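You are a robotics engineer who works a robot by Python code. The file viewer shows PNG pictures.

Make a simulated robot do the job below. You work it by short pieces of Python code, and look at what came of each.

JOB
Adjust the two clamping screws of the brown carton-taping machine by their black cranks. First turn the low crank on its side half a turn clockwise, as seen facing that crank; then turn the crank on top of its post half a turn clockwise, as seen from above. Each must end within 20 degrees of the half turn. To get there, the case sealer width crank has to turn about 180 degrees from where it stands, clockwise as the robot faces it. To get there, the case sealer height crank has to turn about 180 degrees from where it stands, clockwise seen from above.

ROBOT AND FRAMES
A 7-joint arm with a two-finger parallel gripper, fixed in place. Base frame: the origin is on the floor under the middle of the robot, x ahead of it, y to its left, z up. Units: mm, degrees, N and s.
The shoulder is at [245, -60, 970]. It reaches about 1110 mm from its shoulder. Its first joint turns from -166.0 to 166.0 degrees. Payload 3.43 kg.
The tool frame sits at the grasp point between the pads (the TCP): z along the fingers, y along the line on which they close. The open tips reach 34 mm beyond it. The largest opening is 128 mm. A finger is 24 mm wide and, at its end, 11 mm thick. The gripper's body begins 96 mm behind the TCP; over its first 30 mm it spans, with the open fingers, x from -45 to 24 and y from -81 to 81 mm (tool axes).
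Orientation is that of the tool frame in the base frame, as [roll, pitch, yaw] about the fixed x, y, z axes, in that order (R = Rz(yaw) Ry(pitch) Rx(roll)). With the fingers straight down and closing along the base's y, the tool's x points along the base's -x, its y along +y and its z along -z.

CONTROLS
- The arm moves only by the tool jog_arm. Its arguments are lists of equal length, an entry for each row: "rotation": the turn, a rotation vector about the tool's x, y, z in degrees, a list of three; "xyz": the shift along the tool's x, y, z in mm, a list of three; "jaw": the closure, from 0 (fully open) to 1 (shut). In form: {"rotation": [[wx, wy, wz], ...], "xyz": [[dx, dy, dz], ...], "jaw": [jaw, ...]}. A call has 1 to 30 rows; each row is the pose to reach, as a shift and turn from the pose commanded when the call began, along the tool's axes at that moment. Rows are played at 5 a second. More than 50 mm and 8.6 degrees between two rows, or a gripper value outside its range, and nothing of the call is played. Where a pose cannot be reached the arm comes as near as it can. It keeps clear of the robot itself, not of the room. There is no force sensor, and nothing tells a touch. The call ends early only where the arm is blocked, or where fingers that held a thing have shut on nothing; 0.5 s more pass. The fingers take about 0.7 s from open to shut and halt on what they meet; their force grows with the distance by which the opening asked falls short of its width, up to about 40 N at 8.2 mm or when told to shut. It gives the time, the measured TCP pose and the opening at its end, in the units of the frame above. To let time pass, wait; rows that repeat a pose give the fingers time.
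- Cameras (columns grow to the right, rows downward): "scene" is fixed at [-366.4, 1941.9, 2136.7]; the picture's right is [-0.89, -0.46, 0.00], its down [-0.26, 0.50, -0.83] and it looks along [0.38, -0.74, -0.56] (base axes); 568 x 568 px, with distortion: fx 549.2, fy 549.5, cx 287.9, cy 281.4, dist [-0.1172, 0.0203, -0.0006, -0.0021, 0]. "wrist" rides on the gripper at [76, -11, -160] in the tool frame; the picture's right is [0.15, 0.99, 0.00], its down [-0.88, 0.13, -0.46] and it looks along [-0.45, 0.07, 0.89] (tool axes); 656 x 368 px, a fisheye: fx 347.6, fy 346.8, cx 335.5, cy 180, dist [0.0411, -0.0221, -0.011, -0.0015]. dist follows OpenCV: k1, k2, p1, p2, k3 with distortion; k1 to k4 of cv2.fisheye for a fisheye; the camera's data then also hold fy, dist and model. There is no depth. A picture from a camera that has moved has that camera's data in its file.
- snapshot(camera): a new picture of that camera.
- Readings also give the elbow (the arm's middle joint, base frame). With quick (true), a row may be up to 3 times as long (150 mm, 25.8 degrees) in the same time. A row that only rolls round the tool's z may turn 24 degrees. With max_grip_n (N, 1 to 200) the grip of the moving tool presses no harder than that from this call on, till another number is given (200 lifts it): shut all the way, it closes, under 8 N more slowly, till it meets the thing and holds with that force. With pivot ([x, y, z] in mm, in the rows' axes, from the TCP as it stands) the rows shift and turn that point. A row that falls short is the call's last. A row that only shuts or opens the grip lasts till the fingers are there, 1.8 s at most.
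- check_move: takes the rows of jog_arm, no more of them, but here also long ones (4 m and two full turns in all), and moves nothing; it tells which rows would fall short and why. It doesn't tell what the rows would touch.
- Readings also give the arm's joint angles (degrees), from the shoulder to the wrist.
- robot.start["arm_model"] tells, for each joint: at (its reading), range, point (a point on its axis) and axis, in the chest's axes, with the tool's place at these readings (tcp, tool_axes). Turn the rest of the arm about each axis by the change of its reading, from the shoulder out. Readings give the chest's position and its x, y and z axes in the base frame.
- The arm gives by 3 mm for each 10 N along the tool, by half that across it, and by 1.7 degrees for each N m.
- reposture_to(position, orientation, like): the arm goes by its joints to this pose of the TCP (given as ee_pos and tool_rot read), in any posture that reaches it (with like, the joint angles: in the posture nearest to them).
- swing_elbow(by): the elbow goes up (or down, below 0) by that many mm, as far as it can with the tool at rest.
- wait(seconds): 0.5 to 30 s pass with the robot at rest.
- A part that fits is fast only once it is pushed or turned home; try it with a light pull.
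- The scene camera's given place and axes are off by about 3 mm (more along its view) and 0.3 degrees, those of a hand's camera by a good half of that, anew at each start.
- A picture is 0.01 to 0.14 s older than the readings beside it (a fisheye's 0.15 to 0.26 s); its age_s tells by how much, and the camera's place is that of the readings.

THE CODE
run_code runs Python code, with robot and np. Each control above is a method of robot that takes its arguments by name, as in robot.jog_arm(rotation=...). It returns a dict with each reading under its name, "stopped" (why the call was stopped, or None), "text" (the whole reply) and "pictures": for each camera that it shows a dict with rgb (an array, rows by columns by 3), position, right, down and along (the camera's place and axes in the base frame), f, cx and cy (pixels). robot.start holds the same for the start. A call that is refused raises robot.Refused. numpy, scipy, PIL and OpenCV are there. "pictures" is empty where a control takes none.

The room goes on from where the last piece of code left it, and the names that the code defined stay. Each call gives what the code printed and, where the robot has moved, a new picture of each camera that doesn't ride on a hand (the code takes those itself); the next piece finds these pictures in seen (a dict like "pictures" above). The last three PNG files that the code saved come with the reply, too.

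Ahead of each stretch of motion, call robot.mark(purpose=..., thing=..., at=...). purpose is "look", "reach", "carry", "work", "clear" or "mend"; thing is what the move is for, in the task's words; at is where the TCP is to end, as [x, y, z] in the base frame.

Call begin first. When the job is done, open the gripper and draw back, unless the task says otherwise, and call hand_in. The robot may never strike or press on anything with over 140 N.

Request:
begin()

```text
The code runs in /workdir/runs/start0.
t: 0.0
ee_pos: [711.7, -21.2, 1246.3]
tool_rot: [179.8, -0.2, 179.9]
width: 127.9
joint angles: [-15.5, 1.2, -10.2, 83.1, 3.8, 95.1, 1.5]
elbow: [296.4, -53.6, 1425.8]
chest position: [259.5, 1.9, 967.0]
chest axes: [[0.9999, 0.0, -0.0137], [0.0, 1.0, 0.0], [0.0137, 0.0, 0.9999]]
at 0 s; pictures: scene
```

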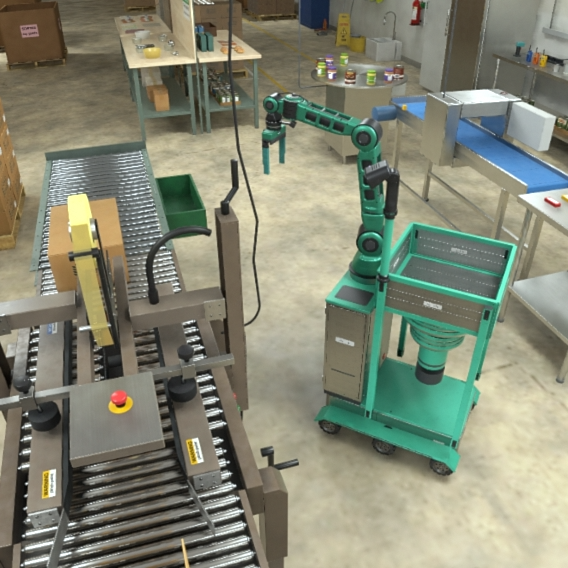

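```python
import cv2, json
from PIL import Image
s=robot.start
for k,v in s.items():
    if k!='pictures': print(k, v)
for k,p in s['pictures'].items():
    print(k,{a:b for a,b in p.items() if a!='rgb'})
sc=s['pictures']['scene']
Image.fromarray(sc['rgb']).resize((1136,1136),Image.LANCZOS).save('scene.png')
w=robot.snapshot(camera='wrist')
print(w['text'])
wp=w['pictures']['wrist']
print({a:b for a,b in wp.items() if a!='rgb'})
Image.fromarray(wp['rgb']).resize((1312,736),Image.LANCZOS).save('wrist.png')
```

```text
stopped None
text t: 0.0
ee_pos: [711.7, -21.2, 1246.3]
tool_rot: [179.8, -0.2, 179.9]
width: 127.9
joint angles: [-15.5, 1.2, -10.2, 83.1, 3.8, 95.1, 1.5]
elbow: [296.4, -53.6, 1425.8]
chest position: [259.5, 1.9, 967.0]
chest axes: [[0.9999, 0.0, -0.0137], [0.0, 1.0, 0.0], [0.0137, 0.0, 0.9999]]
t 0.0
ee_pos [711.7, -21.2, 1246.3]
tool_rot [179.8, -0.2, 179.9]
width 127.9
joint angles [-15.5, 1.2, -10.2, 83.1, 3.8, 95.1, 1.5]
elbow [296.4, -53.6, 1425.8]
chest position [259.5, 1.9, 967.0]
chest axes [[0.9999, 0.0, -0.0137], [0.0, 1.0, 0.0], [0.0137, 0.0, 0.9999]]
arm_model {'at': [-15.52, 1.17, -10.2, 83.07, 3.83, 95.06, 1.51], 'range': [[-164.0, 164.0], [-84.0, 118.0], [-147.0, 147.0], [2.0, 147.0], [-84.0, 84.0], [-115.0, 115.0], [-172.0, 172.0]], 'point': [[-11.3, -60.0, -146.5], [-13.3, -60.0, 3.5], [-12.5, -59.2, 140.2], [30.6, -53.7, 459.0], [340.4, -24.4, 536.4], [426.0, -22.2, 546.3], [427.9, -22.0, 476.3]], 'axis': [[0.0137, 0.0, -0.9999], [-0.2676, 0.9635, -0.0037], [0.006, 0.0055, 1.0], [-0.0927, 0.9957, -0.0049], [0.1142, 0.0057, -0.9934], [-0.0264, 0.9996, 0.0027], [0.0261, 0.0034, -0.9997]], 'slides': [False, False, False, False, False, False, False], 'tcp': [432.6, -21.3, 295.4], 'tool_axes': [[-0.9997, 0.0, -0.0261], [-0.0001, 1.0, 0.0034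], [0.0261, 0.0034, -0.9997]]}
scene {'position': array([-366.4, 1941.9, 2136.7]), 'right': array([-0.889 , -0.4578,  0.    ]), 'down': array([-0.2562,  0.4974, -0.8288]), 'along': array([ 0.3795, -0.7369, -0.5595]), 'f': 549.2, 'cx': 287.9, 'cy': 281.4, 'fy': 549.5, 'dist': array([-0.1172,  0.0203, -0.0006, -0.0021,  0.    ]), 'model': 'radial', 'age_s': 0.091}
wrist {'position': array([ 636.9,  -33.7, 1405.1]), 'right': array([-0.1457,  0.9893,  0.0033]), 'down': array([0.8804, 0.1282, 0.4565]), 'along': array([ 0.4513,  0.0694, -0.8897]), 'f': 347.6, 'cx': 335.5, 'cy': 180.0, 'fy': 346.8, 'dist': array([ 0.0411, -0.0221, -0.011 , -0.0015]), 'model': 'fisheye', 'age_s': 0.181}
taken
{'position': array([ 636.9,  -33.7, 1405.1]), 'right': array([-0.1457,  0.9893,  0.0033]), 'down': array([0.8804, 0.1282, 0.4565]), 'along': array([ 0.4513,  0.0694, -0.8897]), 'f': 347.6, 'cx': 335.5, 'cy': 180.0, 'fy': 346.8, 'dist': array([ 0.0411, -0.0221, -0.011 , -0.0015]), 'model': 'fisheye', 'age_s': 0.181}
at 0 s; pictures: scene.png, wrist.png
```

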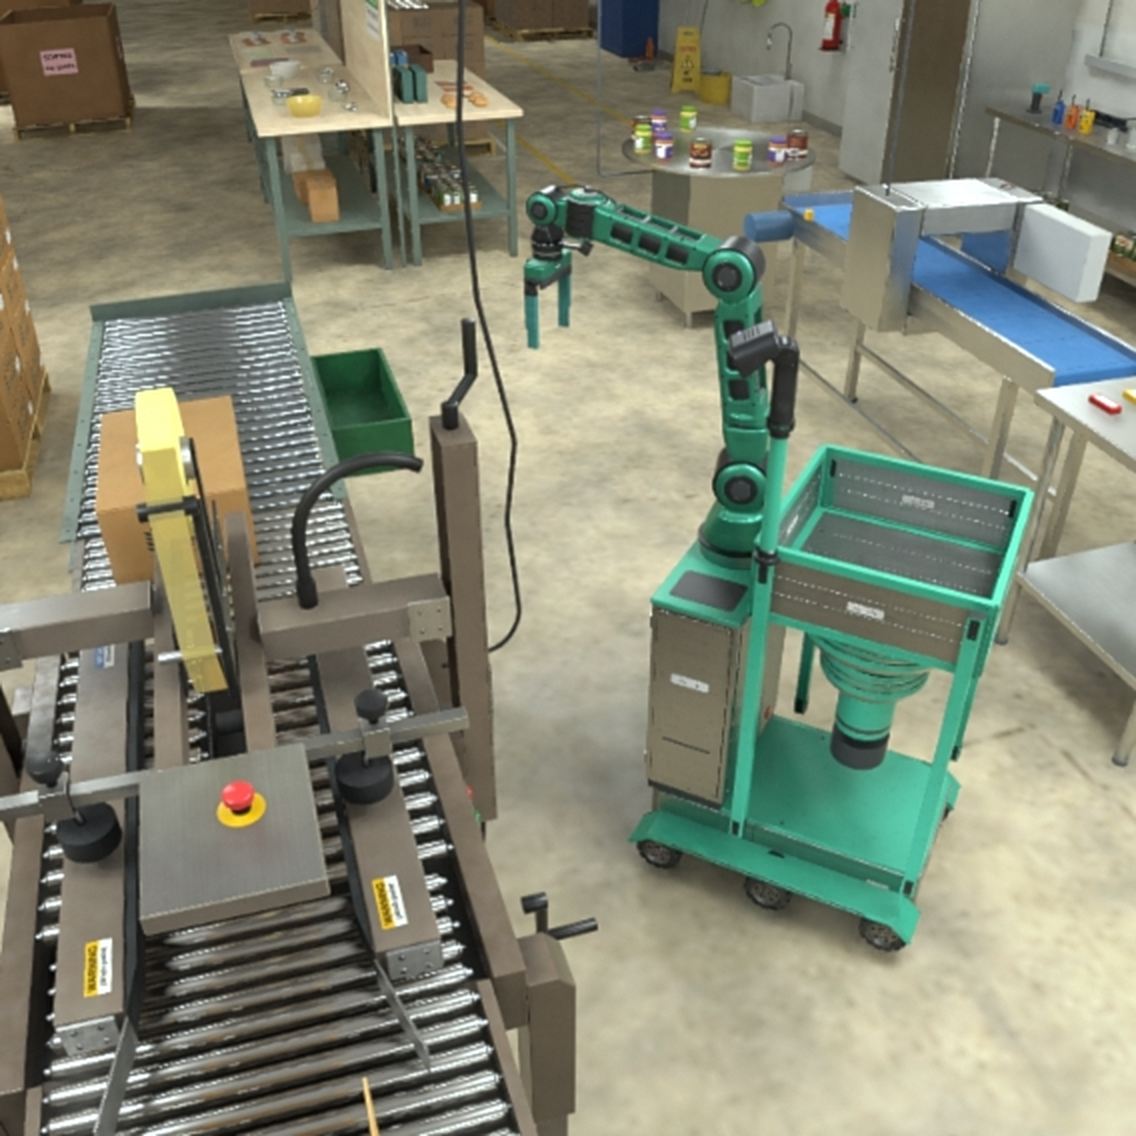

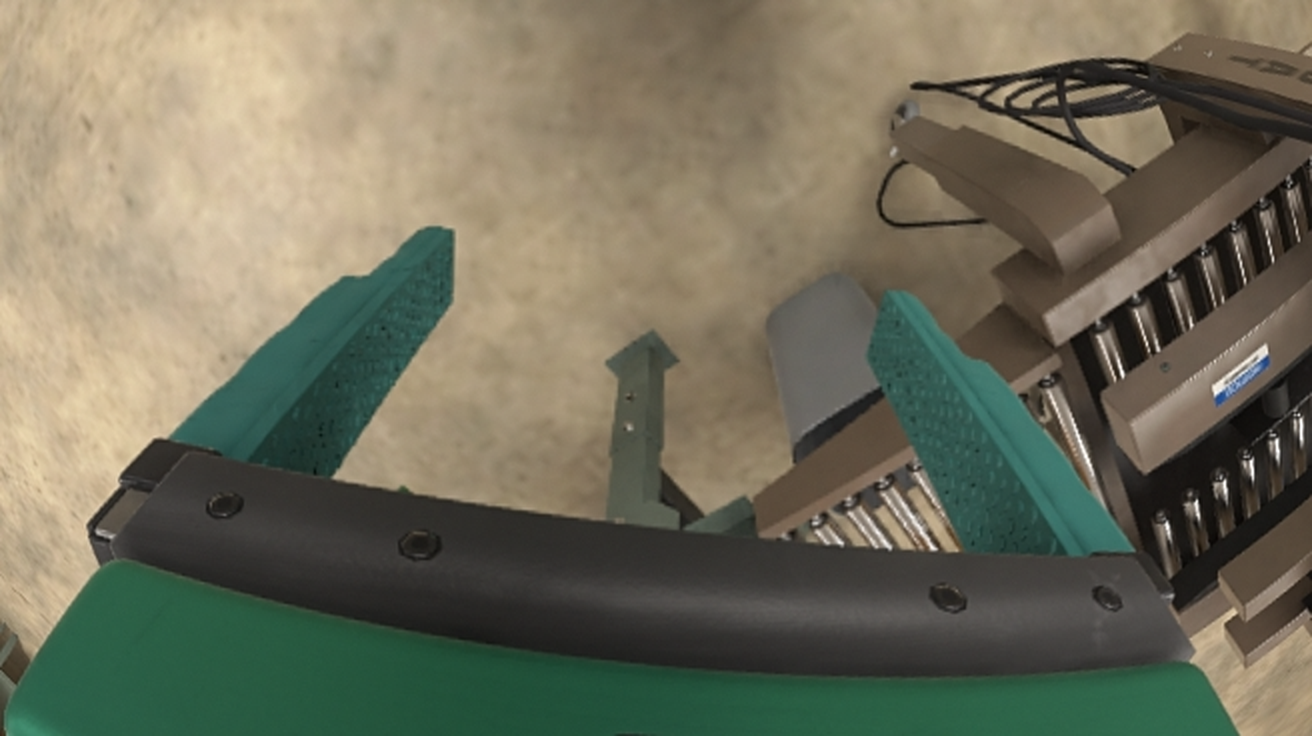

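```python
from scipy.spatial.transform import Rotation as Rot
def K(p): return np.array([[p['f'],0,p['cx']],[0,p['fy'],p['cy']],[0,0,1.]])
def Rc(p): return np.stack([p['right'],p['down'],p['along']],1)
def ray(p,u,v):
    pt=np.array([[[u,v]]],float)
    if p['model']=='fisheye': x=cv2.fisheye.undistortPoints(pt,K(p),np.array(p['dist'],float))[0,0]
    else: x=cv2.undistortPoints(pt,K(p),np.array(p['dist'],float))[0,0]
    d=Rc(p)@np.array([x[0],x[1],1]); return np.array(p['position'],float), d/np.linalg.norm(d)
def proj(p,P):
    P=np.atleast_2d(np.array(P,float)); Q=(P-p['position'])@np.linalg.inv(Rc(p)).T
    if p['model']=='fisheye':
        r=np.hypot(Q[:,0],Q[:,1]); th=np.arctan2(r,Q[:,2]); k=p['dist']
        td=th*(1+k[0]*th**2+k[1]*th**4+k[2]*th**6+k[3]*th**8)
        return np.stack([p['f']*td*Q[:,0]/r+p['cx'],p['fy']*td*Q[:,1]/r+p['cy']],1)
    return cv2.projectPoints(Q,np.zeros(3),np.zeros(3),K(p),np.array(p['dist'],float))[0][:,0]
def atz(p,u,v,z):
    o,d=ray(p,u,v); return o+d*(z-o[2])/d[2]
def tri(rs):
    A=np.zeros((3,3));b=np.zeros(3)
    for o,d in rs:
        M=np.eye(3)-np.outer(d,d);A+=M;b+=M@o
    P=np.linalg.solve(A,b)
    return P,[np.linalg.norm(np.cross(P-o,d)) for o,d in rs]
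def crop(p,box,sc,name,grid=10):
    x0,y0,x1,y1=box
    im=cv2.resize(np.ascontiguousarray(p['rgb'][y0:y1,x0:x1]),None,fx=sc,fy=sc,interpolation=cv2.INTER_CUBIC)
    for x in range((x0+grid-1)//grid*grid,x1,grid):
        X=int((x-x0+.5)*sc); cv2.line(im,(X,0),(X,8),(255,255,0),1); cv2.putText(im,str(x),(X-12,20),0,.4,(255,255,0),1)
    for y in range((y0+grid-1)//grid*grid,y1,grid):
        Y=int((y-y0+.5)*sc); cv2.line(im,(0,Y),(8,Y),(255,255,0),1); cv2.putText(im,str(y),(10,Y+4),0,.4,(255,255,0),1)
    Image.fromarray(im).save(name); return im
np.set_printoptions(precision=2,suppress=True)
crop(sc,(200,145,270,225),12,'a.png')
crop(sc,(230,425,320,505),11,'b.png')
crop(sc,(170,250,320,568),4,'c.png',20)
for z in (1100,1200,1300,1400,1500): print(z,atz(sc,225,208,z),atz(sc,234,161,z))
for z in (500,600,700,800): print(z,atz(sc,263,452,z),atz(sc,297,462,z))
```

```text
1100 [ 826.12  205.95 1100.  ] [1074.24 -262.86 1100.  ]
1200 [ 711.09  373.4  1200.  ] [ 935.27  -50.19 1200.  ]
1300 [ 596.06  540.85 1300.  ] [ 796.31  162.49 1300.  ]
1400 [ 481.03  708.3  1400.  ] [ 657.35  375.16 1400.  ]
1500 [ 366.    875.75 1500.  ] [ 518.38  587.83 1500.  ]
500 [311.47 824.67 500.  ] [180.09 807.85 500.  ]
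600 [270.05 892.93 600.  ] [146.7  877.13 600.  ]
700 [228.64 961.19 700.  ] [113.31 946.42 700.  ]
800 [ 187.22 1029.46  800.  ] [  79.92 1015.71  800.  ]
at 0 s; pictures: a.png, b.png, c.png
```

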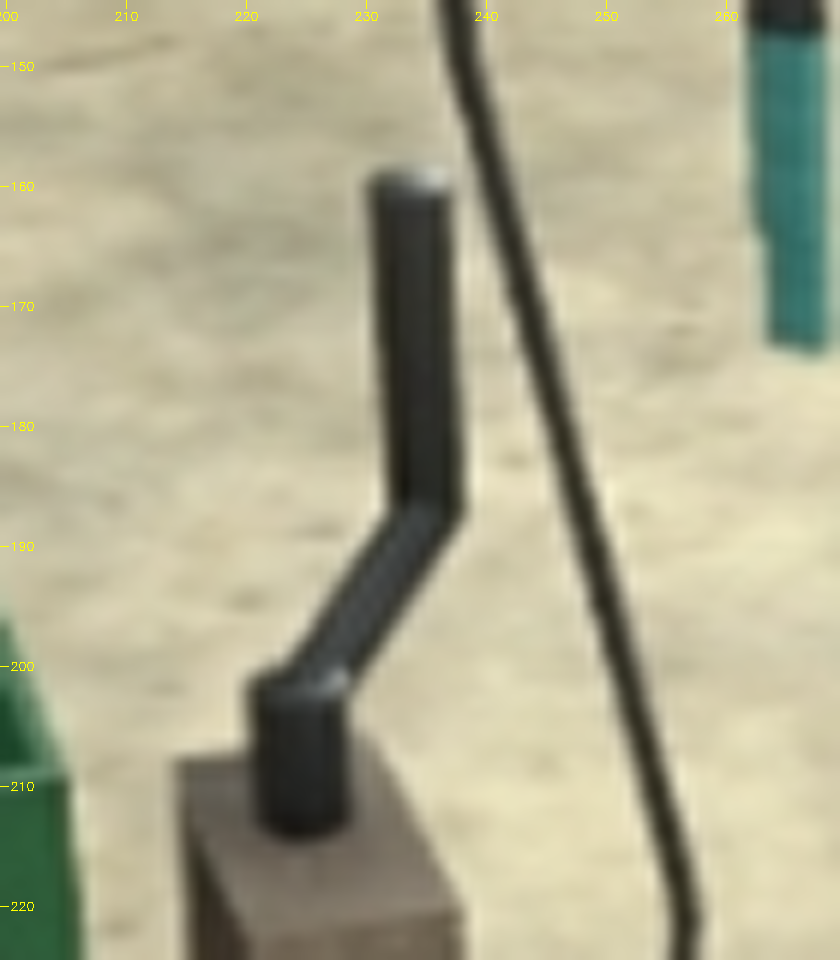

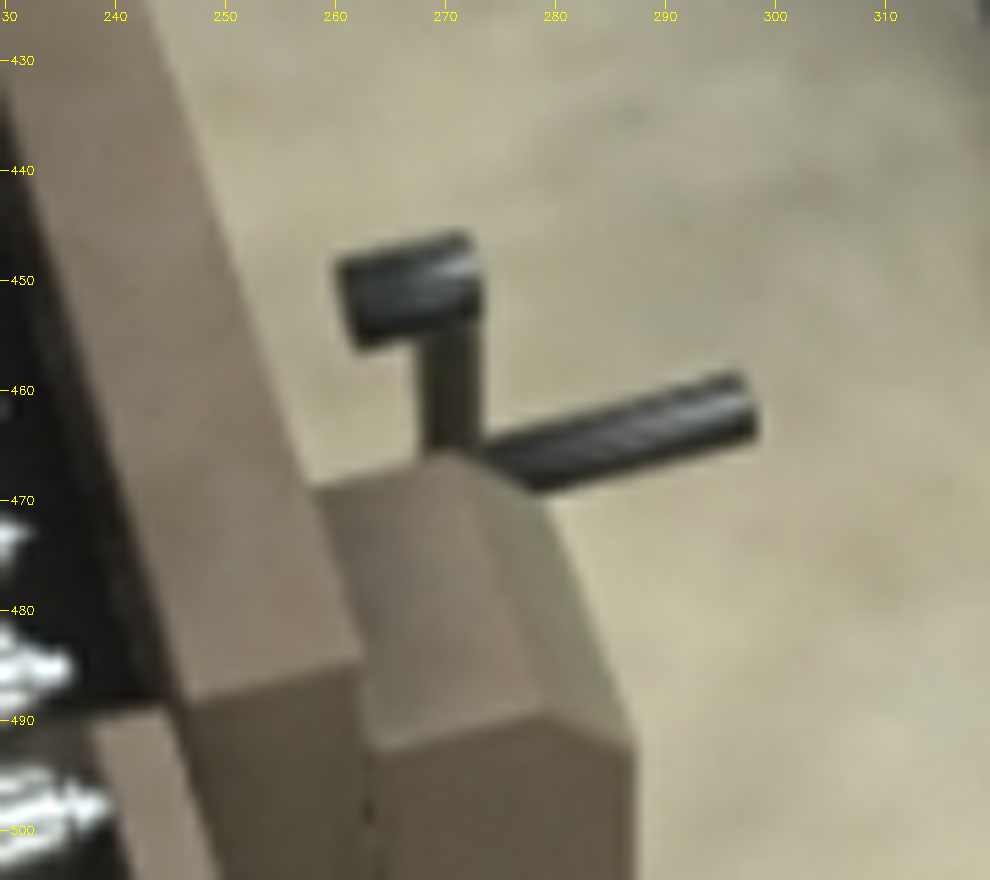

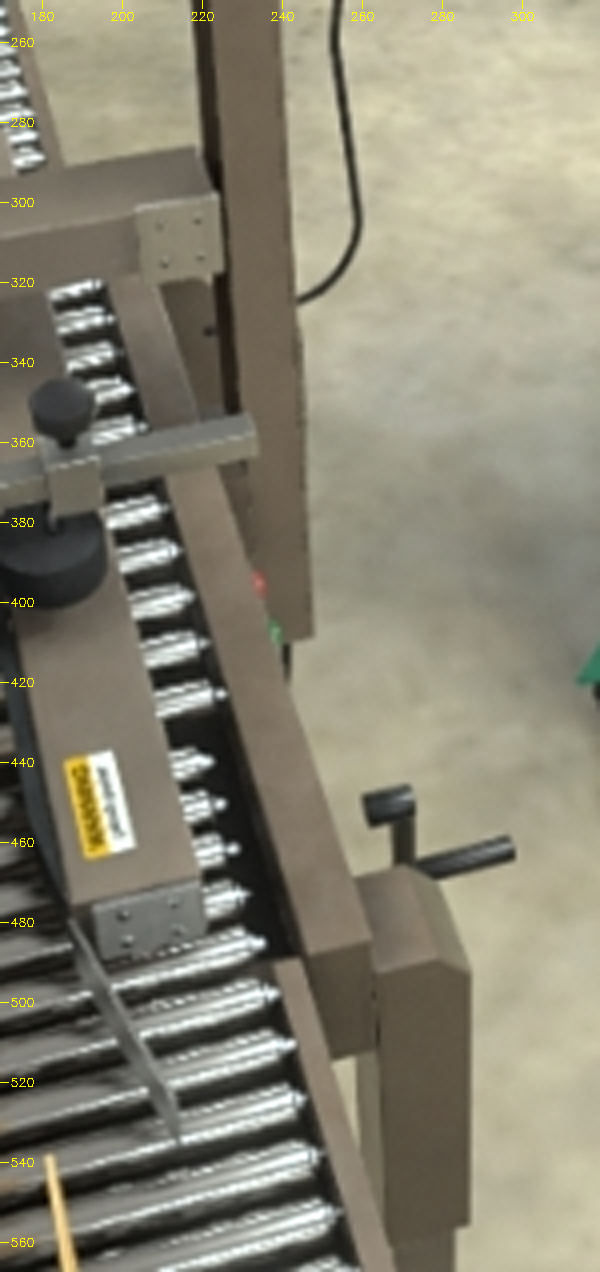

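```python
for a,b in [((262.5,484.5),(243,427)),((262.5,484.5),(209,322)),((247,488),(196,323)),((275,467),(297,461.5)),((73,458),(163,440)),((130,303),(218,286.5))]:
    A=atz(sc,*a,700);B=atz(sc,*b,700);d=B-A;print(A,B,np.degrees(np.arctan2(d[1],d[0])),np.linalg.norm(d))
crop(sc,(110,210,260,350),7,'a.png')
crop(wp,(420,0,656,340),4,'b.png',20)
```

```text
[ 169.16 1070.23  700.  ] [340.19 900.55 700.  ] -44.772086041477486 240.9173459944421
[ 169.16 1070.23  700.  ] [763.96 474.59 700.  ] -45.04083554999478 841.7684314062137
[ 204.73 1102.97  700.  ] [808.93 505.65 700.  ] -44.67185326528152 849.616506809343
[166.23 995.29 700.  ] [114.18 944.68 700.  ] -135.7970588292552 72.59839538857723
[ 757.51 1273.56  700.  ] [ 545.64 1072.77  700.  ] -136.5388126444292 291.897369631189
[1154.21  524.49  700.  ] [875.72 234.86 700.  ] -133.8772349353201 401.7957523820484
at 0 s; pictures: a.png, b.png
```

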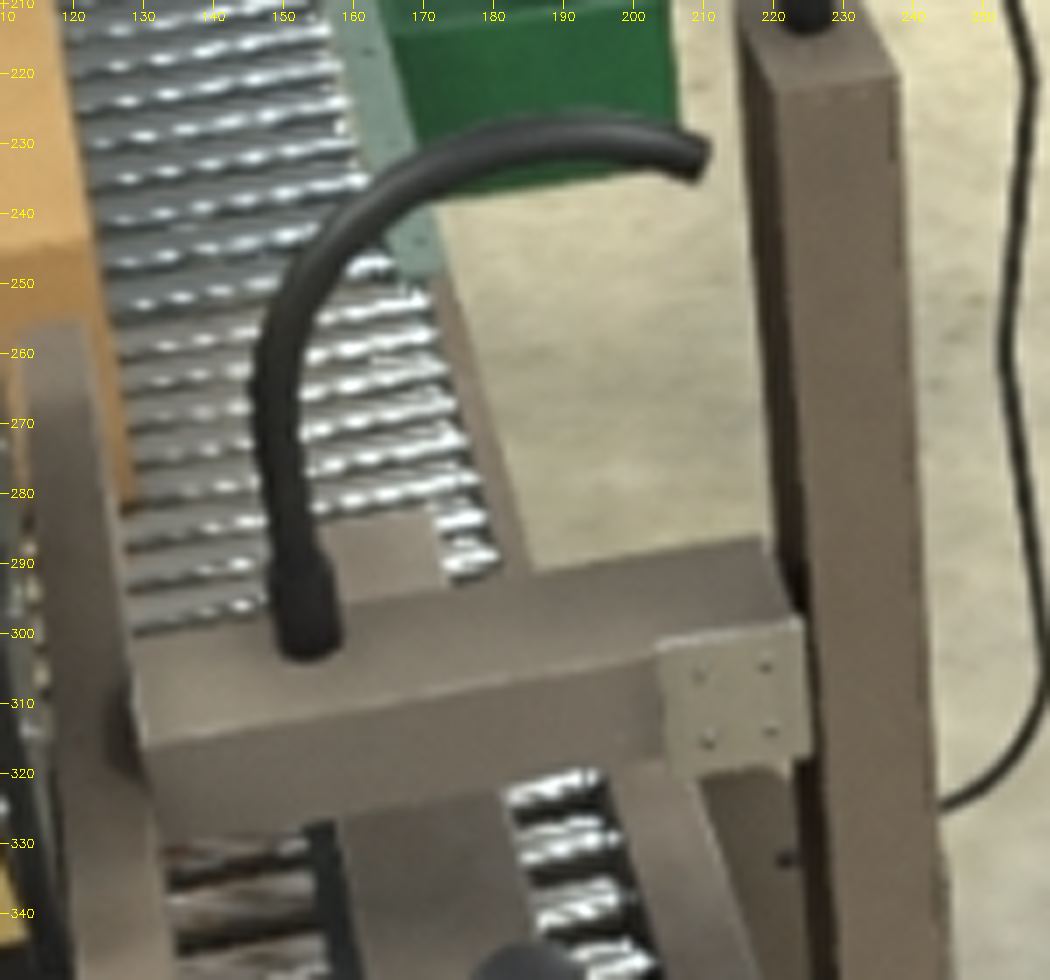

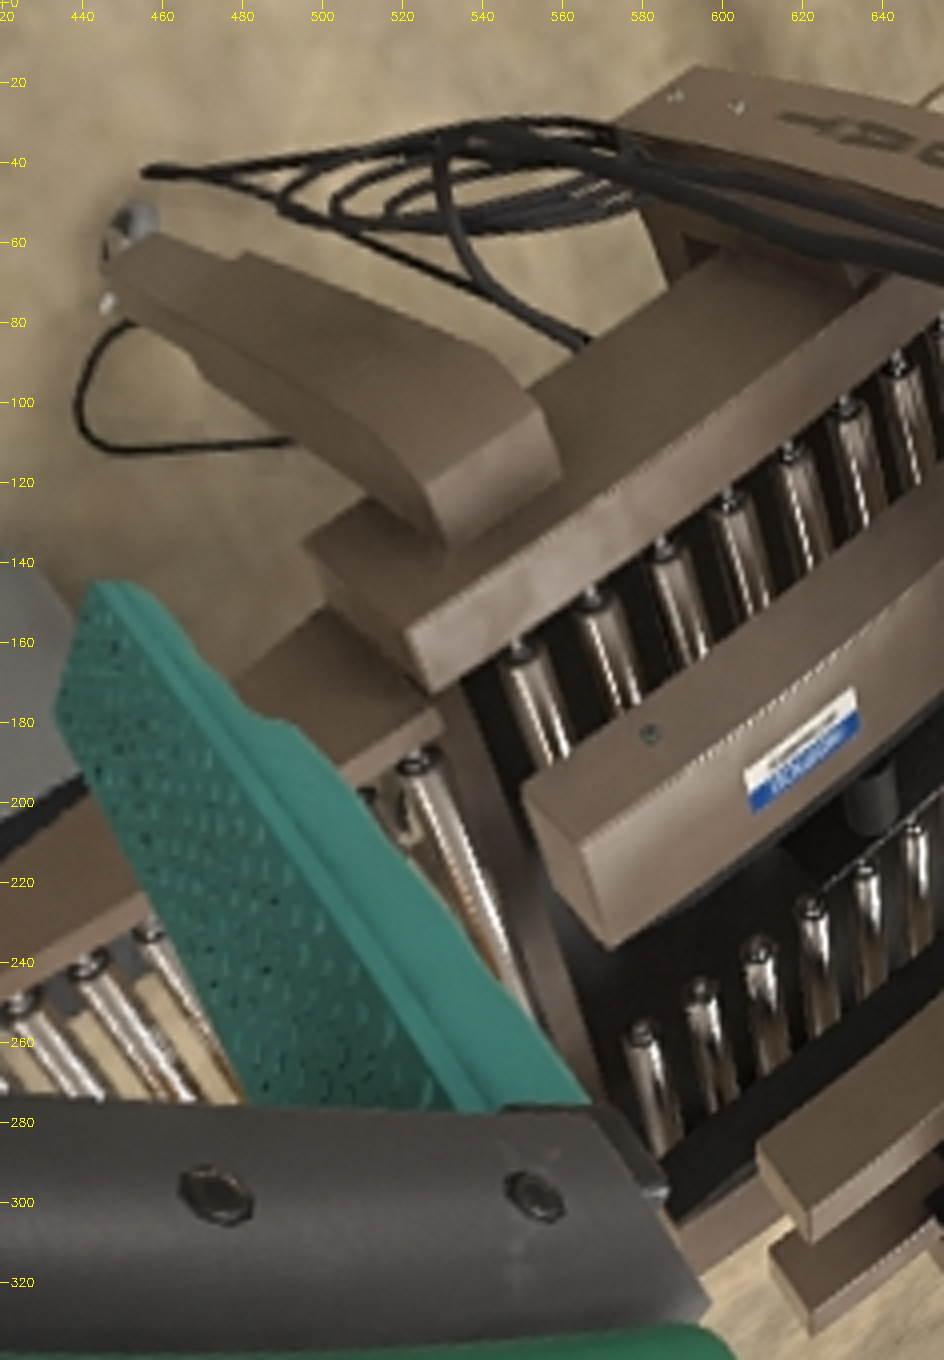

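```python
U=np.array([1,-1,0])/2**.5; N=np.array([1,1,0])/2**.5; Z=np.array([0,0,1.])
M=np.stack([U,N,Z],1)  # machine axes: u (right as seen facing), n (into machine), z
def m(P): return np.array(P)@M
def b(Q): return np.array(Q,float)@M.T
P,e=tri([ray(sc,171.5,282),ray(wp,565,211)]);print(P,m(P),e)
for z in (650,700,750,800):
    print(z,m(atz(sc,262.5,484.5,z)),m(atz(sc,209,322,z)),m(atz(wp,520.5,157,z)),m(atz(wp,640,70,z)))
def atn(p,u,v,n):
    o,d=ray(p,u,v); return o+d*(n-o@N)/(d@N)
```

```text
[912.92 501.32 872.13] [ 291.05 1000.01  872.13] [np.float64(2.2944979169366992), np.float64(2.29449791693678)]
650 [-602.52  868.11  650.  ] [268.54 867.49 650.  ] [280.22 971.11 650.  ] [-191.85  971.53  650.  ]
700 [-637.15  876.38  700.  ] [204.62 875.78 700.  ] [293.07 935.05 700.  ] [-147.74  935.45  700.  ]
750 [-671.78  884.65  750.  ] [140.69 884.07 750.  ] [305.91 898.99 750.  ] [-103.64  899.36  750.  ]
800 [-706.41  892.92  800.  ] [ 76.77 892.37 800.  ] [318.75 862.93 800.  ] [-59.54 863.27 800.  ]
at 0 s; pictures: none, as the robot has not moved
```

```python
P,e=tri([ray(sc,247.5,409),ray(wp,594,16)]);print(P,m(P),e)
n0=m(P)[1]
for uv in [(238,220.5),(230.5,206)]: print('post top',m(atn(sc,*uv,n0)))
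zt=atn(sc,238,220.5,n0)[2]
for uv in [(238,220.5),(230.5,206),(214,208),(220.5,222),(224.7,212.5)]: print('post top',m(atz(sc,*uv,zt)))
for n in (887,875,860,840): print(n,m(atn(sc,261,452.3,n)),m(atn(sc,272.6,449.8,n-38)),m(atn(sc,297.5,461.3,n-120)))
```

```text
[451.06 692.01 532.98] [-170.38  808.27  532.98] [np.float64(2.9020318278105823), np.float64(2.9020318278107196)]
post top [-183.85  808.27 1364.06]
post top [ -81.61  808.27 1364.65]
post top [-183.85  808.27 1364.06]
post top [ -80.42  808.04 1364.06]
post top [ -78.08  860.66 1364.06]
post top [-176.99  860.57 1364.06]
post top [-119.24  835.19 1364.06]
887 [-681.32  887.    911.46] [-663.95  849.    887.23] [-644.03  767.    778.39]
875 [-631.07  875.    846.7 ] [-620.11  837.    830.66] [-609.86  755.    731.43]
860 [-568.24  860.    765.76] [-565.31  822.    759.94] [-567.15  740.    672.72]
840 [-484.48  840.    657.83] [-492.25  802.    665.66] [-510.2   720.    594.44]
at 0 s; pictures: none, as the robot has not moved
```

```python
from scipy.optimize import least_squares
am=s['arm_model'];q0=np.array(am['at']);PT=np.array(am['point']);AX=np.array(am['axis']);AX/=np.linalg.norm(AX,axis=1)[:,None];RG=np.array(am['range'])
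CP=np.array(s['chest position']);CA=np.array(s['chest axes']).T
def fk(q,full=False):
    R=np.eye(3);t=np.zeros(3);pts=[]
    for i in range(7):
        pts.append(R@PT[i]+t)
        Ri=Rot.from_rotvec(AX[i]*np.radians(q[i]-q0[i])).as_matrix()
        t=t+R@(PT[i]-Ri@PT[i]);R=R@Ri
    p=CA@(R@np.array(am['tcp'])+t)+CP;Rt=CA@R@np.array(am['tool_axes']).T
    if full: return p,Rt,np.array(pts)@CA.T+CP
    return p,Rt
def ik(p,R,qs,w=0.02):
    def f(q):
        a,B=fk(q); return np.r_[a-p,Rot.from_matrix(B@R.T).as_rotvec()*400,w*(q-qs)]
    r=least_squares(f,np.clip(qs,RG[:,0]+.1,RG[:,1]-.1),bounds=(RG[:,0],RG[:,1]))
    return r.x,np.linalg.norm(r.fun[:6])
p,R,pts=fk(q0,True);print(p,R,pts)
for q4 in (2,10,20,30,40,50):
    q=q0.copy();q[3]=q4;_,_,pp=fk(q,True);print(q4,np.linalg.norm(pp[5]-pp[1]))
print('shoulder',m(pts[1]))
# cable
cs=np.array([(231,0),(230,60),(233,110),(238,150),(247,183),(257,220),(253.5,260),(259,303),(254,318),(244,325)],float)
cs=np.concatenate([np.linspace(cs[i],cs[i+1],20) for i in range(len(cs)-1)])
for uv in [(655,55),(655,65),(620,47),(620,55),(590,40),(560,36)]:
    res=[(tri([ray(sc,*c),ray(wp,*uv)]),c) for c in cs]
    (P,e),c=min(res,key=lambda x:x[0][1][0]);print(uv,c,m(P),e[0])
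```

```text
[ 696.1   -19.4  1256.44] [[-1.   -0.    0.01]
 [ 0.    1.    0.  ]
 [-0.01  0.   -1.  ]] [[ 246.19  -58.1   820.67]
 [ 246.25  -58.1   970.68]
 [ 248.92  -57.3  1107.36]
 [ 296.39  -51.8  1425.53]
 [ 607.21  -22.5  1498.68]
 [ 692.94  -20.3  1507.41]
 [ 693.88  -20.1  1437.39]]
2 861.1005118383492
10 863.7386429653967
20 861.1405497591132
30 852.012625068997
40 836.425120499494
50 814.4980836176596
shoulder [215.21 133.04 970.68]
(655, 55) [253.79 262.26] [  96.72  696.43 1027.  ] 0.4936844845275498
(655, 65) [254.61 247.37] [ 140.62  680.89 1065.5 ] 0.15949548517611573
(620, 47) [255.24 273.58] [115.52 687.88 962.1 ] 0.5548644659194616
(620, 55) [254.37 266.79] [136.11 686.55 981.14] 0.7383248465742872
(590, 40) [249.26 321.32] [ 51.19 735.88 785.27] 0.3981342005840246
(560, 36) [254.26 317.21] [104.93 702.39 758.46] 0.04379036007900559
at 0 s; pictures: none, as the robot has not moved
```

```python
def pose(r): return np.array(r['ee_pos'],float),Rot.from_euler('xyz',r['tool_rot'],degrees=True).as_matrix()
p0,R0=pose(s);pm,Rm=fk(q0)
tips=np.array([[x,y,34] for x in(-12,12) for y in(-64,64,-75,75)],float)
print(proj(sc,p0+tips@R0.T));print(proj(sc,pm+tips@Rm.T));print(proj(wp,p0+tips@R0.T))
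crop(sc,(250,90,310,185),10,'a.png')
print(R0,Rm)
```

```text
[[278.64 163.9 ]
 [264.46 173.89]
 [279.8  163.08]
 [263.19 174.79]
 [283.43 164.82]
 [269.39 174.89]
 [284.58 164.  ]
 [268.13 175.8 ]]
[[281.41 162.42]
 [267.32 172.41]
 [282.57 161.6 ]
 [266.05 173.31]
 [286.24 163.43]
 [272.3  173.49]
 [287.39 162.6 ]
 [271.04 174.4 ]]
[[231.11 149.9 ]
 [433.78 177.31]
 [214.19 147.77]
 [449.53 179.58]
 [232.3  112.66]
 [443.91 142.66]
 [214.65 110.71]
 [460.15 145.47]]
[[-1.  0. -0.]
 [ 0.  1.  0.]
 [ 0.  0. -1.]] [[-1.   -0.    0.01]
 [ 0.    1.    0.  ]
 [-0.01  0.   -1.  ]]
at 0 s; pictures: a.png
```

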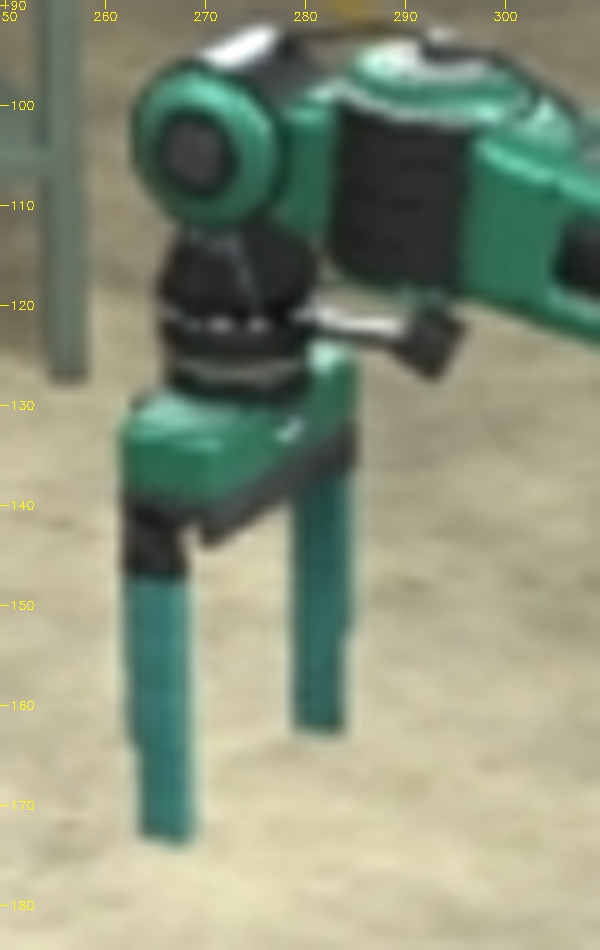

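```python
fk0=fk
Rm=Rot.from_matrix(Rm).as_matrix()
dT=Rm.T@(p0-pm);dR=Rm.T@R0
print(dT)
def fk(q,full=False):
    p,R,pts=fk0(q,True);o=(p+R@dT,R@dR)
    return o+(pts,) if full else o
WR=R0.T@(pts[5]-p0);SH=pts[1].copy();print(WR)
def Rlow(rho,tilt):
    # closing direction: z turned by rho clockwise (seen facing, about +N); fingers tilted from N toward -U
    t=np.radians(tilt);z=np.cos(t)*N-np.sin(t)*U;y=Z;x=np.cross(y,z)
    return Rot.from_rotvec(N*np.radians(rho)).as_matrix()@np.stack([x,y,z],1)
print(Rlow(0,45))
hub=b([-517,755,700])
for phi in range(0,181,30):
    P=hub+Rot.from_rotvec(N*np.radians(phi)).apply(b([-15,0,-78]))
    row=[]
    for rho in range(-90,91,15):
        ok=[t for t in range(0,80) if np.linalg.norm(P+Rlow(rho,t)@WR-SH)<855]
        row.append(ok[0] if ok else -1)
    print(phi,m(P),row)
```

```text
[-15.47  -1.84  10.33]
[  19.67    1.78 -261.04]
[[-1.  0.  0.]
 [ 0.  0.  1.]
 [ 0.  1.  0.]]
0 [-532.  755.  622.] [-1, 27, 20, 17, 16, 16, 17, 20, 31, -1, -1, -1, -1]
30 [-568.99  755.    639.95] [-1, -1, 32, 25, 23, 23, 25, 31, -1, -1, -1, -1, -1]
60 [-592.05  755.    673.99] [-1, -1, 40, 29, 26, 26, 27, 33, -1, -1, -1, -1, -1]
90 [-595.  755.  715.] [-1, -1, 36, 26, 23, 23, 24, 27, -1, -1, -1, -1, -1]
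120 [-577.05  755.    751.99] [-1, -1, 22, 18, 16, 16, 16, 17, 21, -1, -1, -1, -1]
150 [-543.01  755.    775.05] [18, 9, 8, 7, 7, 6, 6, 7, 7, 8, 10, -1, -1]
180 [-502.  755.  778.] [0, 0, 0, 0, 0, 0, 0, 0, 0, 0, 0, 0, 0]
at 0 s; pictures: none, as the robot has not moved
```

```python
cur={'p':p0.copy(),'R':R0.copy(),'q':q0.copy()}
def rows(poses,jaws):
    xyz=[(cur['R'].T@(p-cur['p'])).tolist() for p,R in poses]
    rot=[np.degrees(Rot.from_matrix(cur['R'].T@R).as_rotvec()).tolist() for p,R in poses]
    if np.isscalar(jaws): jaws=[jaws]*len(poses)
    return dict(xyz=xyz,rotation=rot,jaw=[float(j) for j in jaws])
def steps(poses):
    L=[(cur['p'],cur['R'])]+list(poses)
    return max(np.linalg.norm(L[i+1][0]-L[i][0]) for i in range(len(poses))),max(np.degrees(Rot.from_matrix(L[i][1].T@L[i+1][1]).magnitude()) for i in range(len(poses)))
def go(poses,jaws,**k):
    r=robot.jog_arm(**rows(poses,jaws),**k)
    print(r['text'])
    p,R=pose(r);print('machine',m(p),'err',m(p-poses[-1][0]),np.degrees(Rot.from_matrix(poses[-1][1].T@R).as_rotvec()))
    cur['p'],cur['R']=poses[-1][0].copy(),poses[-1][1].copy();cur['q']=np.array(r['joint angles']);cur['r']=r
    return r
def ease(n,a=0.15):
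    t=(np.arange(n)+.5)/n;v=np.minimum(1,np.minimum(t,1-t)/a);return np.cumsum(v)/v.sum()
def slerp(Ra,Rb,t): return Ra@Rot.from_rotvec(Rot.from_matrix(Ra.T@Rb).as_rotvec()*t).as_matrix()
def bez(ctrl,ss):
    from math import comb
    t=np.linspace(0,1,400)[:,None];n=len(ctrl)-1
    C=sum(comb(n,i)*t**i*(1-t)**(n-i)*np.array(c) for i,c in enumerate(ctrl))
    L=np.r_[0,np.cumsum(np.linalg.norm(np.diff(C,axis=0),axis=1))]
    return np.stack([np.interp(np.array(ss)*L[-1],L,C[:,k]) for k in range(3)],1)
def sim(poses,every=2):
    q=cur['q'].copy()
    for i,(p,R) in enumerate(poses):
        q,e=ik(p,R,q);_,_,pp=fk(q,True)
        if i%every==0 or i==len(poses)-1: print(i,m(p).round(),q.round(),round(e,1),'elb',m(pp[3]).round(),'wr',m(pp[5]).round())
    return q
Rg=Rlow(-60,35);Pg=b([-532,755,622]);Pv=Pg-170*Rg[:,2]
ss=ease(30,0.13)
PP=bez([p0,b([50,580,1080]),Pv],ss)
path=[(p,slerp(R0,Rg,t)) for p,t in zip(PP,ss)]
print(steps(path));sim(path)
print(robot.check_move(**rows(path,0))['text'])
```

```text
(np.float64(44.01825945680676), np.float64(2.540220574991288))
0 [ 513.  489. 1244.] [-16.   1. -10.  84.   6.  95.   1.] 0.0 elb [ 244.  170. 1426.] wr [ 499.  475. 1505.]
2 [ 471.  497. 1229.] [-41.  -3. -28.  90.  13.  90.  -0.] 0.0 elb [ 235.  141. 1428.] wr [ 459.  472. 1489.]
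4 [ 395.  511. 1199.] [-53. -11. -26. 101.  12.  81.  11.] 0.0 elb [ 240.   89. 1426.] wr [ 385.  466. 1457.]
6 [ 314.  525. 1165.] [-62. -15. -23. 110.  11.  72.  23.] 0.0 elb [ 254.   57. 1420.] wr [ 308.  459. 1419.]
8 [ 235.  538. 1130.] [-68. -17. -18. 118.  10.  61.  34.] 0.0 elb [ 264.   49. 1418.] wr [ 233.  451. 1376.]
10 [ 156.  549. 1092.] [-73. -16. -12. 124.   9.  49.  43.] 0.0 elb [ 263.   61. 1420.] wr [ 159.  443. 1331.]
12 [  79.  560. 1052.] [-78. -12.  -6. 128.  11.  37.  52.] 0.0 elb [ 247.   91. 1425.] wr [  87.  435. 1282.]
14 [   2.  570. 1011.] [-82.  -5.   0. 130.  15.  26.  59.] 0.0 elb [ 213.  135. 1428.] wr [  16.  427. 1229.]
16 [-75. 579. 968.] [-88.   4.   5. 130.  21.  15.  66.] 0.0 elb [ 161.  187. 1422.] wr [ -53.  419. 1174.]
18 [-150.  587.  923.] [-94.  15.   8. 127.  28.   6.  72.] 0.0 elb [  92.  234. 1400.] wr [-122.  412. 1116.]
20 [-225.  595.  877.] [-99.  26.   9. 121.  35.  -2.  76.] 0.0 elb [  17.  267. 1361.] wr [-189.  406. 1055.]
22 [-299.  602.  830.] [-105.   38.    9.  112.   41.   -7.   78.] 0.0 elb [ -57.  285. 1306.] wr [-255.  400.  992.]
24 [-373.  608.  782.] [-109.   49.    8.  102.   45.  -10.   79.] 0.0 elb [-121.  288. 1239.] wr [-320.  396.  926.]
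26 [-442.  613.  735.] [-113.   60.    6.   88.   48.  -11.   77.] 0.0 elb [-172.  282. 1164.] wr [-381.  392.  863.]
28 [-479.  615.  710.] [-115.   66.    5.   80.   49.  -11.   76.] 0.0 elb [-194.  275. 1119.] wr [-414.  391.  827.]
29 [-483.  616.  706.] [-116.   67.    5.   79.   49.  -10.   75.] 0.0 elb [-196.  274. 1113.] wr [-418.  391.  823.]
every row is in reach
at 0 s; pictures: scene
```

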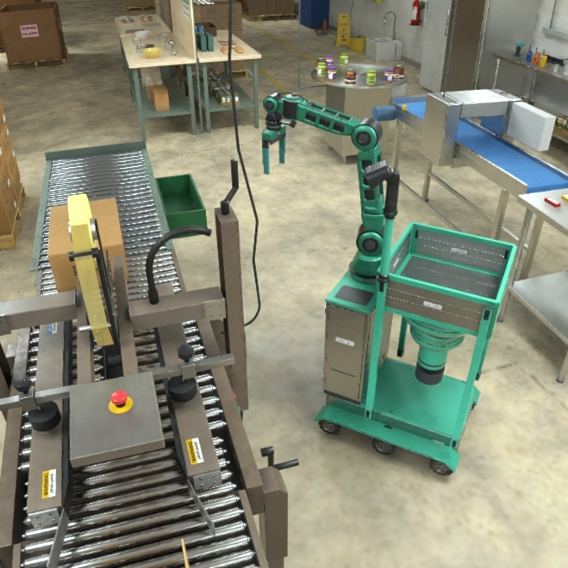

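```python
for z in (120,160,200): print(atz(sc,368,417,z),m(atz(sc,368,417,z)))
for uv in [(329,433),(384,454),(441,475)]: print('wheel',atz(sc,*uv,0))
def arc(hubp,r0,phis,rhos,tilt):
    return [(hubp+Rot.from_rotvec(N*np.radians(f)).apply(r0),Rlow(r,tilt)) for f,r in zip(phis,rhos)]
ph=np.linspace(0,180,13)
A=arc(hub,b([-15,0,-78]),ph,-60+ph*110/180,35)
test=path[2::3]+A
sim(test,1)
print(robot.check_move(**rows(test,0)))
```

```text
[118.85 151.22 120.  ] [-22.89 190.97 120.  ]
[109.23 186.74 160.  ] [-54.81 209.28 160.  ]
[ 99.6  222.26 200.  ] [-86.73 227.59 200.  ]
wheel [284.12 231.3    0.  ]
wheel [ -5.43 232.05   0.  ]
wheel [-286.69  230.75    0.  ]
0 [ 471.  497. 1229.] [-40.  -4. -28.  90.   6.  90.   6.] 0.0 elb [ 235.  139. 1428.] wr [ 459.  472. 1489.]
1 [ 354.  518. 1183.] [-51. -13. -21. 106.   6.  77.  21.] 0.0 elb [ 237.   72. 1424.] wr [ 346.  462. 1438.]
2 [ 235.  538. 1130.] [-60. -17. -13. 118.   5.  61.  36.] 0.0 elb [ 247.   47. 1419.] wr [ 233.  451. 1376.]
3 [ 117.  555. 1072.] [-67. -14.  -3. 126.   7.  44.  48.] 0.0 elb [ 243.   69. 1423.] wr [ 123.  439. 1307.]
4 [   2.  570. 1011.] [-75.  -5.   7. 130.  14.  26.  59.] 0.0 elb [ 210.  133. 1428.] wr [  16.  427. 1229.]
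5 [-113.  583.  946.] [-85.  10.  13. 128.  26.  10.  69.] 0.0 elb [ 132.  217. 1413.] wr [ -88.  416. 1145.]
6 [-225.  595.  877.] [-96.  27.  14. 121.  37.  -2.  76.] 0.0 elb [  22.  278. 1360.] wr [-189.  406. 1055.]
7 [-336.  605.  806.] [-105.   44.   12.  107.   45.   -9.   78.] 0.0 elb [ -86.  300. 1273.] wr [-288.  398.  959.]
8 [-442.  613.  735.] [-112.   60.    9.   88.   50.  -12.   76.] 0.0 elb [-168.  292. 1163.] wr [-381.  392.  863.]
9 [-483.  616.  706.] [-114.   67.    7.   79.   50.  -12.   74.] 0.0 elb [-193.  284. 1112.] wr [-418.  391.  823.]
10 [-532.  755.  622.] [-109.   88.   -1.   40.   38.    1.   61.] 0.0 elb [-195.  334.  942.] wr [-467.  530.  739.]
11 [-552.  755.  629.] [-108.   89.    1.   38.   36.   -5.   67.] 0.0 elb [-193.  338.  937.] wr [-469.  530.  733.]
12 [-569.  755.  640.] [-108.   89.    3.   38.   35.  -10.   72.] 0.0 elb [-191.  342.  934.] wr [-470.  530.  730.]
13 [-583.  755.  655.] [-107.   89.    5.   38.   34.  -16.   78.] 0.0 elb [-189.  345.  934.] wr [-471.  530.  729.]
14 [-592.  755.  674.] [-106.   89.    7.   38.   33.  -23.   84.] 0.0 elb [-187.  350.  937.] wr [-470.  530.  728.]
15 [-596.  755.  694.] [-105.   88.    9.   40.   33.  -30.   90.] 0.0 elb [-184.  355.  943.] wr [-467.  530.  729.]
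16 [-595.  755.  715.] [-104.   88.   11.   42.   33.  -37.   96.] 0.0 elb [-181.  361.  949.] wr [-462.  530.  728.]
17 [-588.  755.  735.] [-103.   87.   14.   44.   33.  -45.  102.] 0.0 elb [-177.  369.  956.] wr [-455.  530.  727.]
18 [-577.  755.  752.] [-101.   86.   17.   47.   35.  -52.  108.] 0.0 elb [-171.  378.  961.] wr [-447.  530.  723.]
19 [-562.  755.  766.] [-99.  86.  21.  49.  36. -61. 115.] 0.0 elb [-164.  389.  961.] wr [-437.  530.  716.]
20 [-543.  755.  775.] [-97.  87.  25.  50.  37. -69. 120.] 0.0 elb [-155.  402.  958.] wr [-428.  530.  706.]
21 [-523.  755.  779.] [-94.  88.  30.  51.  36. -77. 125.] 0.0 elb [-145.  415.  948.] wr [-420.  530.  693.]
22 [-502.  755.  778.] [-92.  90.  34.  51.  35. -84. 129.] 0.0 elb [-135.  426.  934.] wr [-415.  530.  677.]
{'stopped': None, 'text': 'every row is in reach', 'every row is in reach': '', 'pictures': {}}
at 0 s; pictures: scene
```

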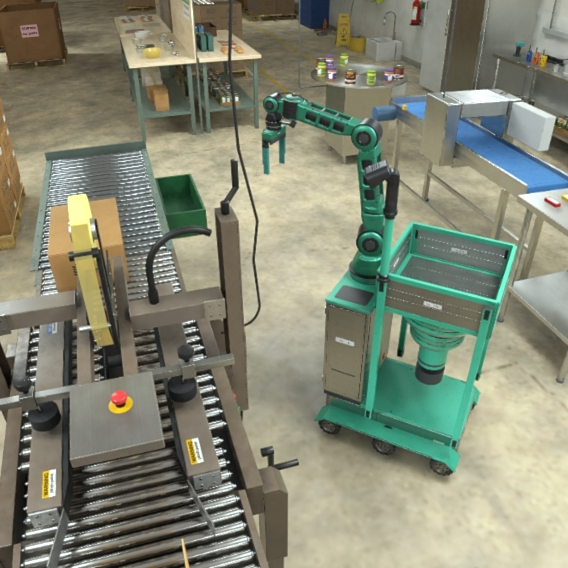

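```python
def aty(p,u,v,y):
    o,d=ray(p,u,v); return o+d*(y-o[1])/d[1]
for uv in [(368,417),(383,280),(390,215),(393,175),(368,172),(385,165)]: print(uv,aty(sc,*uv,200))
for P in ([105,200,1150],[170,200,1370]):
    Rt=Rot.from_euler('y',90,degrees=True).as_matrix()@R0
    Rt=Rot.from_euler('z',-60,degrees=True).as_matrix()@Rt
    print(P,robot.check_move(**rows([(np.array([450,400,1200.]),R0),(np.array(P,float),R0)],0))['text'])
```

```text
(368, 417) [105.64 200.   174.93]
(383, 280) [113.9  200.   949.47]
(390, 215) [ 115.32  200.   1231.85]
(393, 175) [ 120.13  200.   1386.12]
(368, 172) [ 211.9   200.   1378.92]
(385, 165) [ 152.29  200.   1416.81]
[105, 200, 1150] would fall short: row 2 (row 2: the arm would meet the robot's body; short by 180.0 mm and 0.0 degrees; no clear posture reaches the last pose from here; it does with the tool turned by [0.0, -30.0, 0.0] degrees about the base axes)
[170, 200, 1370] would fall short: row 2 (row 2: the arm would meet the robot's body; short by 52.0 mm and 0.0 degrees; no clear posture reaches the last pose from here)
at 0 s; pictures: scene
```

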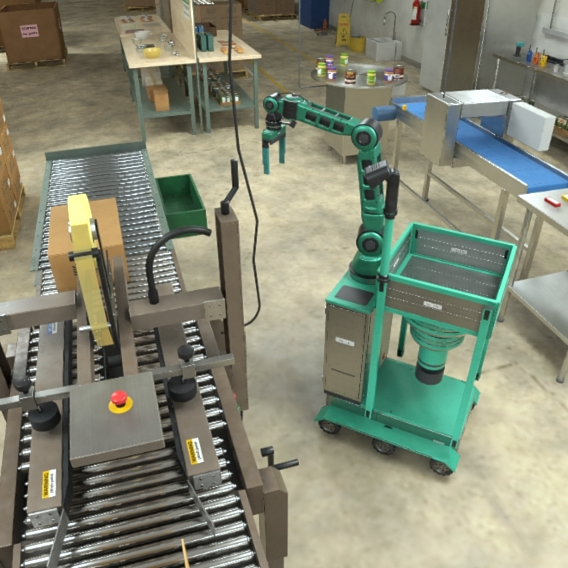

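```python
PP=bez([p0,b([50,555,1080]),Pv],ss)
path=[(p,slerp(R0,Rg,t)) for p,t in zip(PP,ss)]
c=robot.check_move(**rows(path,0))['text'];print(c)
if c.startswith('every'):
    robot.mark(purpose='reach',thing='low crank (case sealer width crank)',at=Pv.tolist())
    r=go(path,0)
    w1=robot.snapshot(camera='wrist')['pictures']['wrist']
    crop(w1,(0,0,656,368),2,'a.png',40)
```

```text
every row is in reach
t: 9.1
ee_pos: [92.5, 776.1, 703.3]
tool_rot: [135.3, 45.2, -170.4]
width: 127.9
joint angles: [-96.9, 72.9, 40.5, 73.5, 66.0, -27.8, 55.0]
elbow: [166.1, 379.5, 1072.8]
joints allow a turn about the tool's z of: [230.0, -60.0]
chest position: [259.3, 2.0, 967.0]
chest axes: [[0.9999, 0.0, -0.0136], [0.0, 1.0, -0.0001], [0.0136, 0.0001, 0.9999]]
machine [-483.38  614.19  703.3 ] err [-0.13 -1.55 -3.14] [ 0.4   0.06 -0.07]
at 9 s; pictures: scene, a.png
```

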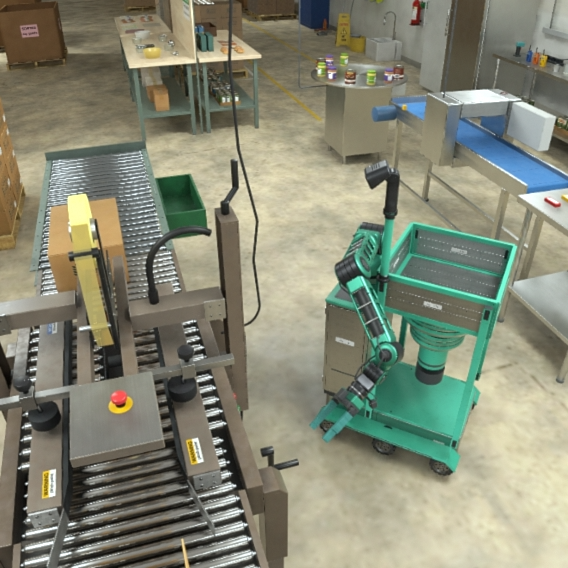

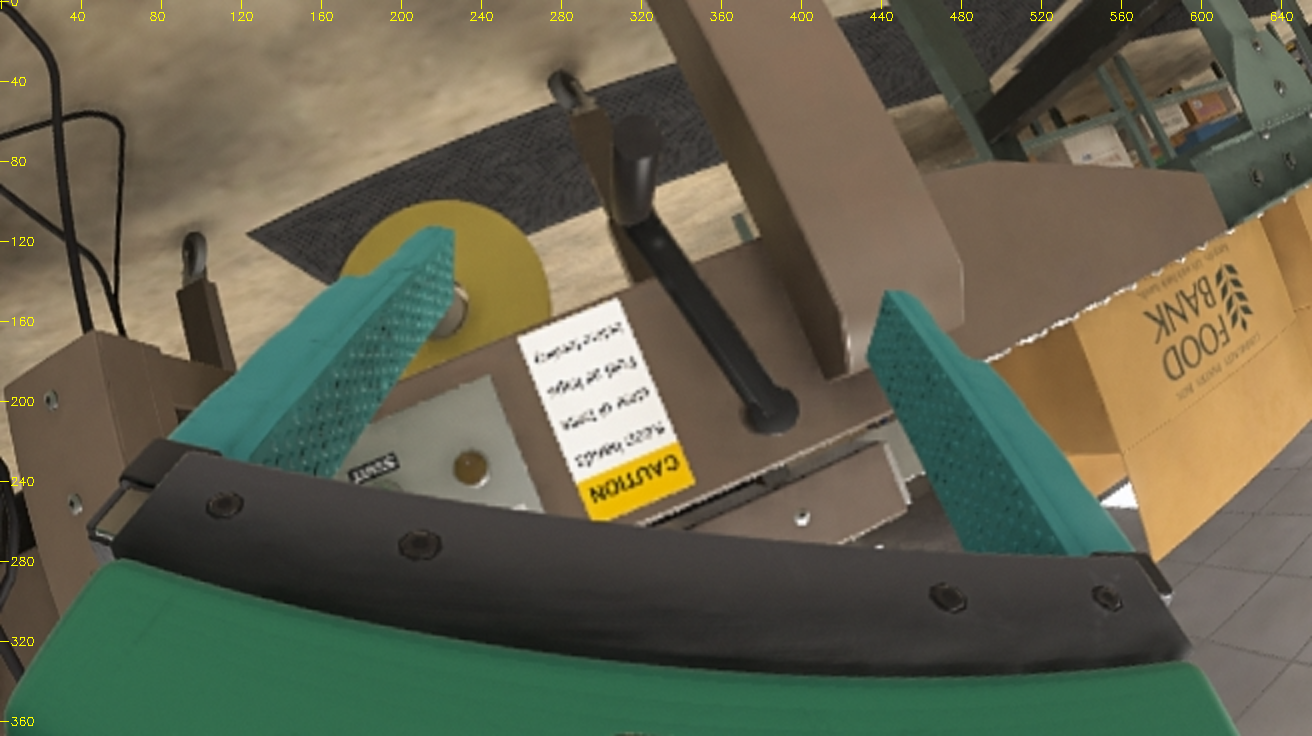

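```python
def bright(p,g=0.55):
    q=dict(p);q['rgb']=(255*(p['rgb']/255.)**g).astype(np.uint8);return q
crop(bright(w1),(285,45,425,230),6,'a.png')
print({a:b_ for a,b_ in w1.items() if a!='rgb'},m(w1['position']))
for nm,a,c in [('hub face',(272.3,449.8),(385.5,204.5)),('handle tip',(297.3,461.3),(317,69))]:
    P,e=tri([ray(sc,*a),ray(w1,*c)]);print(nm,P,m(P),e)
```

```text
{'position': array([-12.3, 634.9, 722.7]), 'right': array([-0.71,  0.59,  0.39]), 'down': array([ 0.36, -0.17,  0.92]), 'along': array([ 0.61,  0.79, -0.09]), 'f': 347.6, 'cx': 335.5, 'cy': 180.0, 'fy': 346.8, 'dist': array([ 0.04, -0.02, -0.01, -0.  ]), 'model': 'fisheye', 'age_s': 0.168} [-457.64  440.24  722.7 ]
hub face [192.08 963.9  734.13] [-545.76  817.4   734.13] [np.float64(0.5909785431359459), np.float64(0.5909785431360471)]
handle tip [145.8  874.81 599.86] [-515.49  721.68  599.86] [np.float64(1.3634498738410807), np.float64(1.3634498738410705)]
at 9 s; pictures: a.png
```

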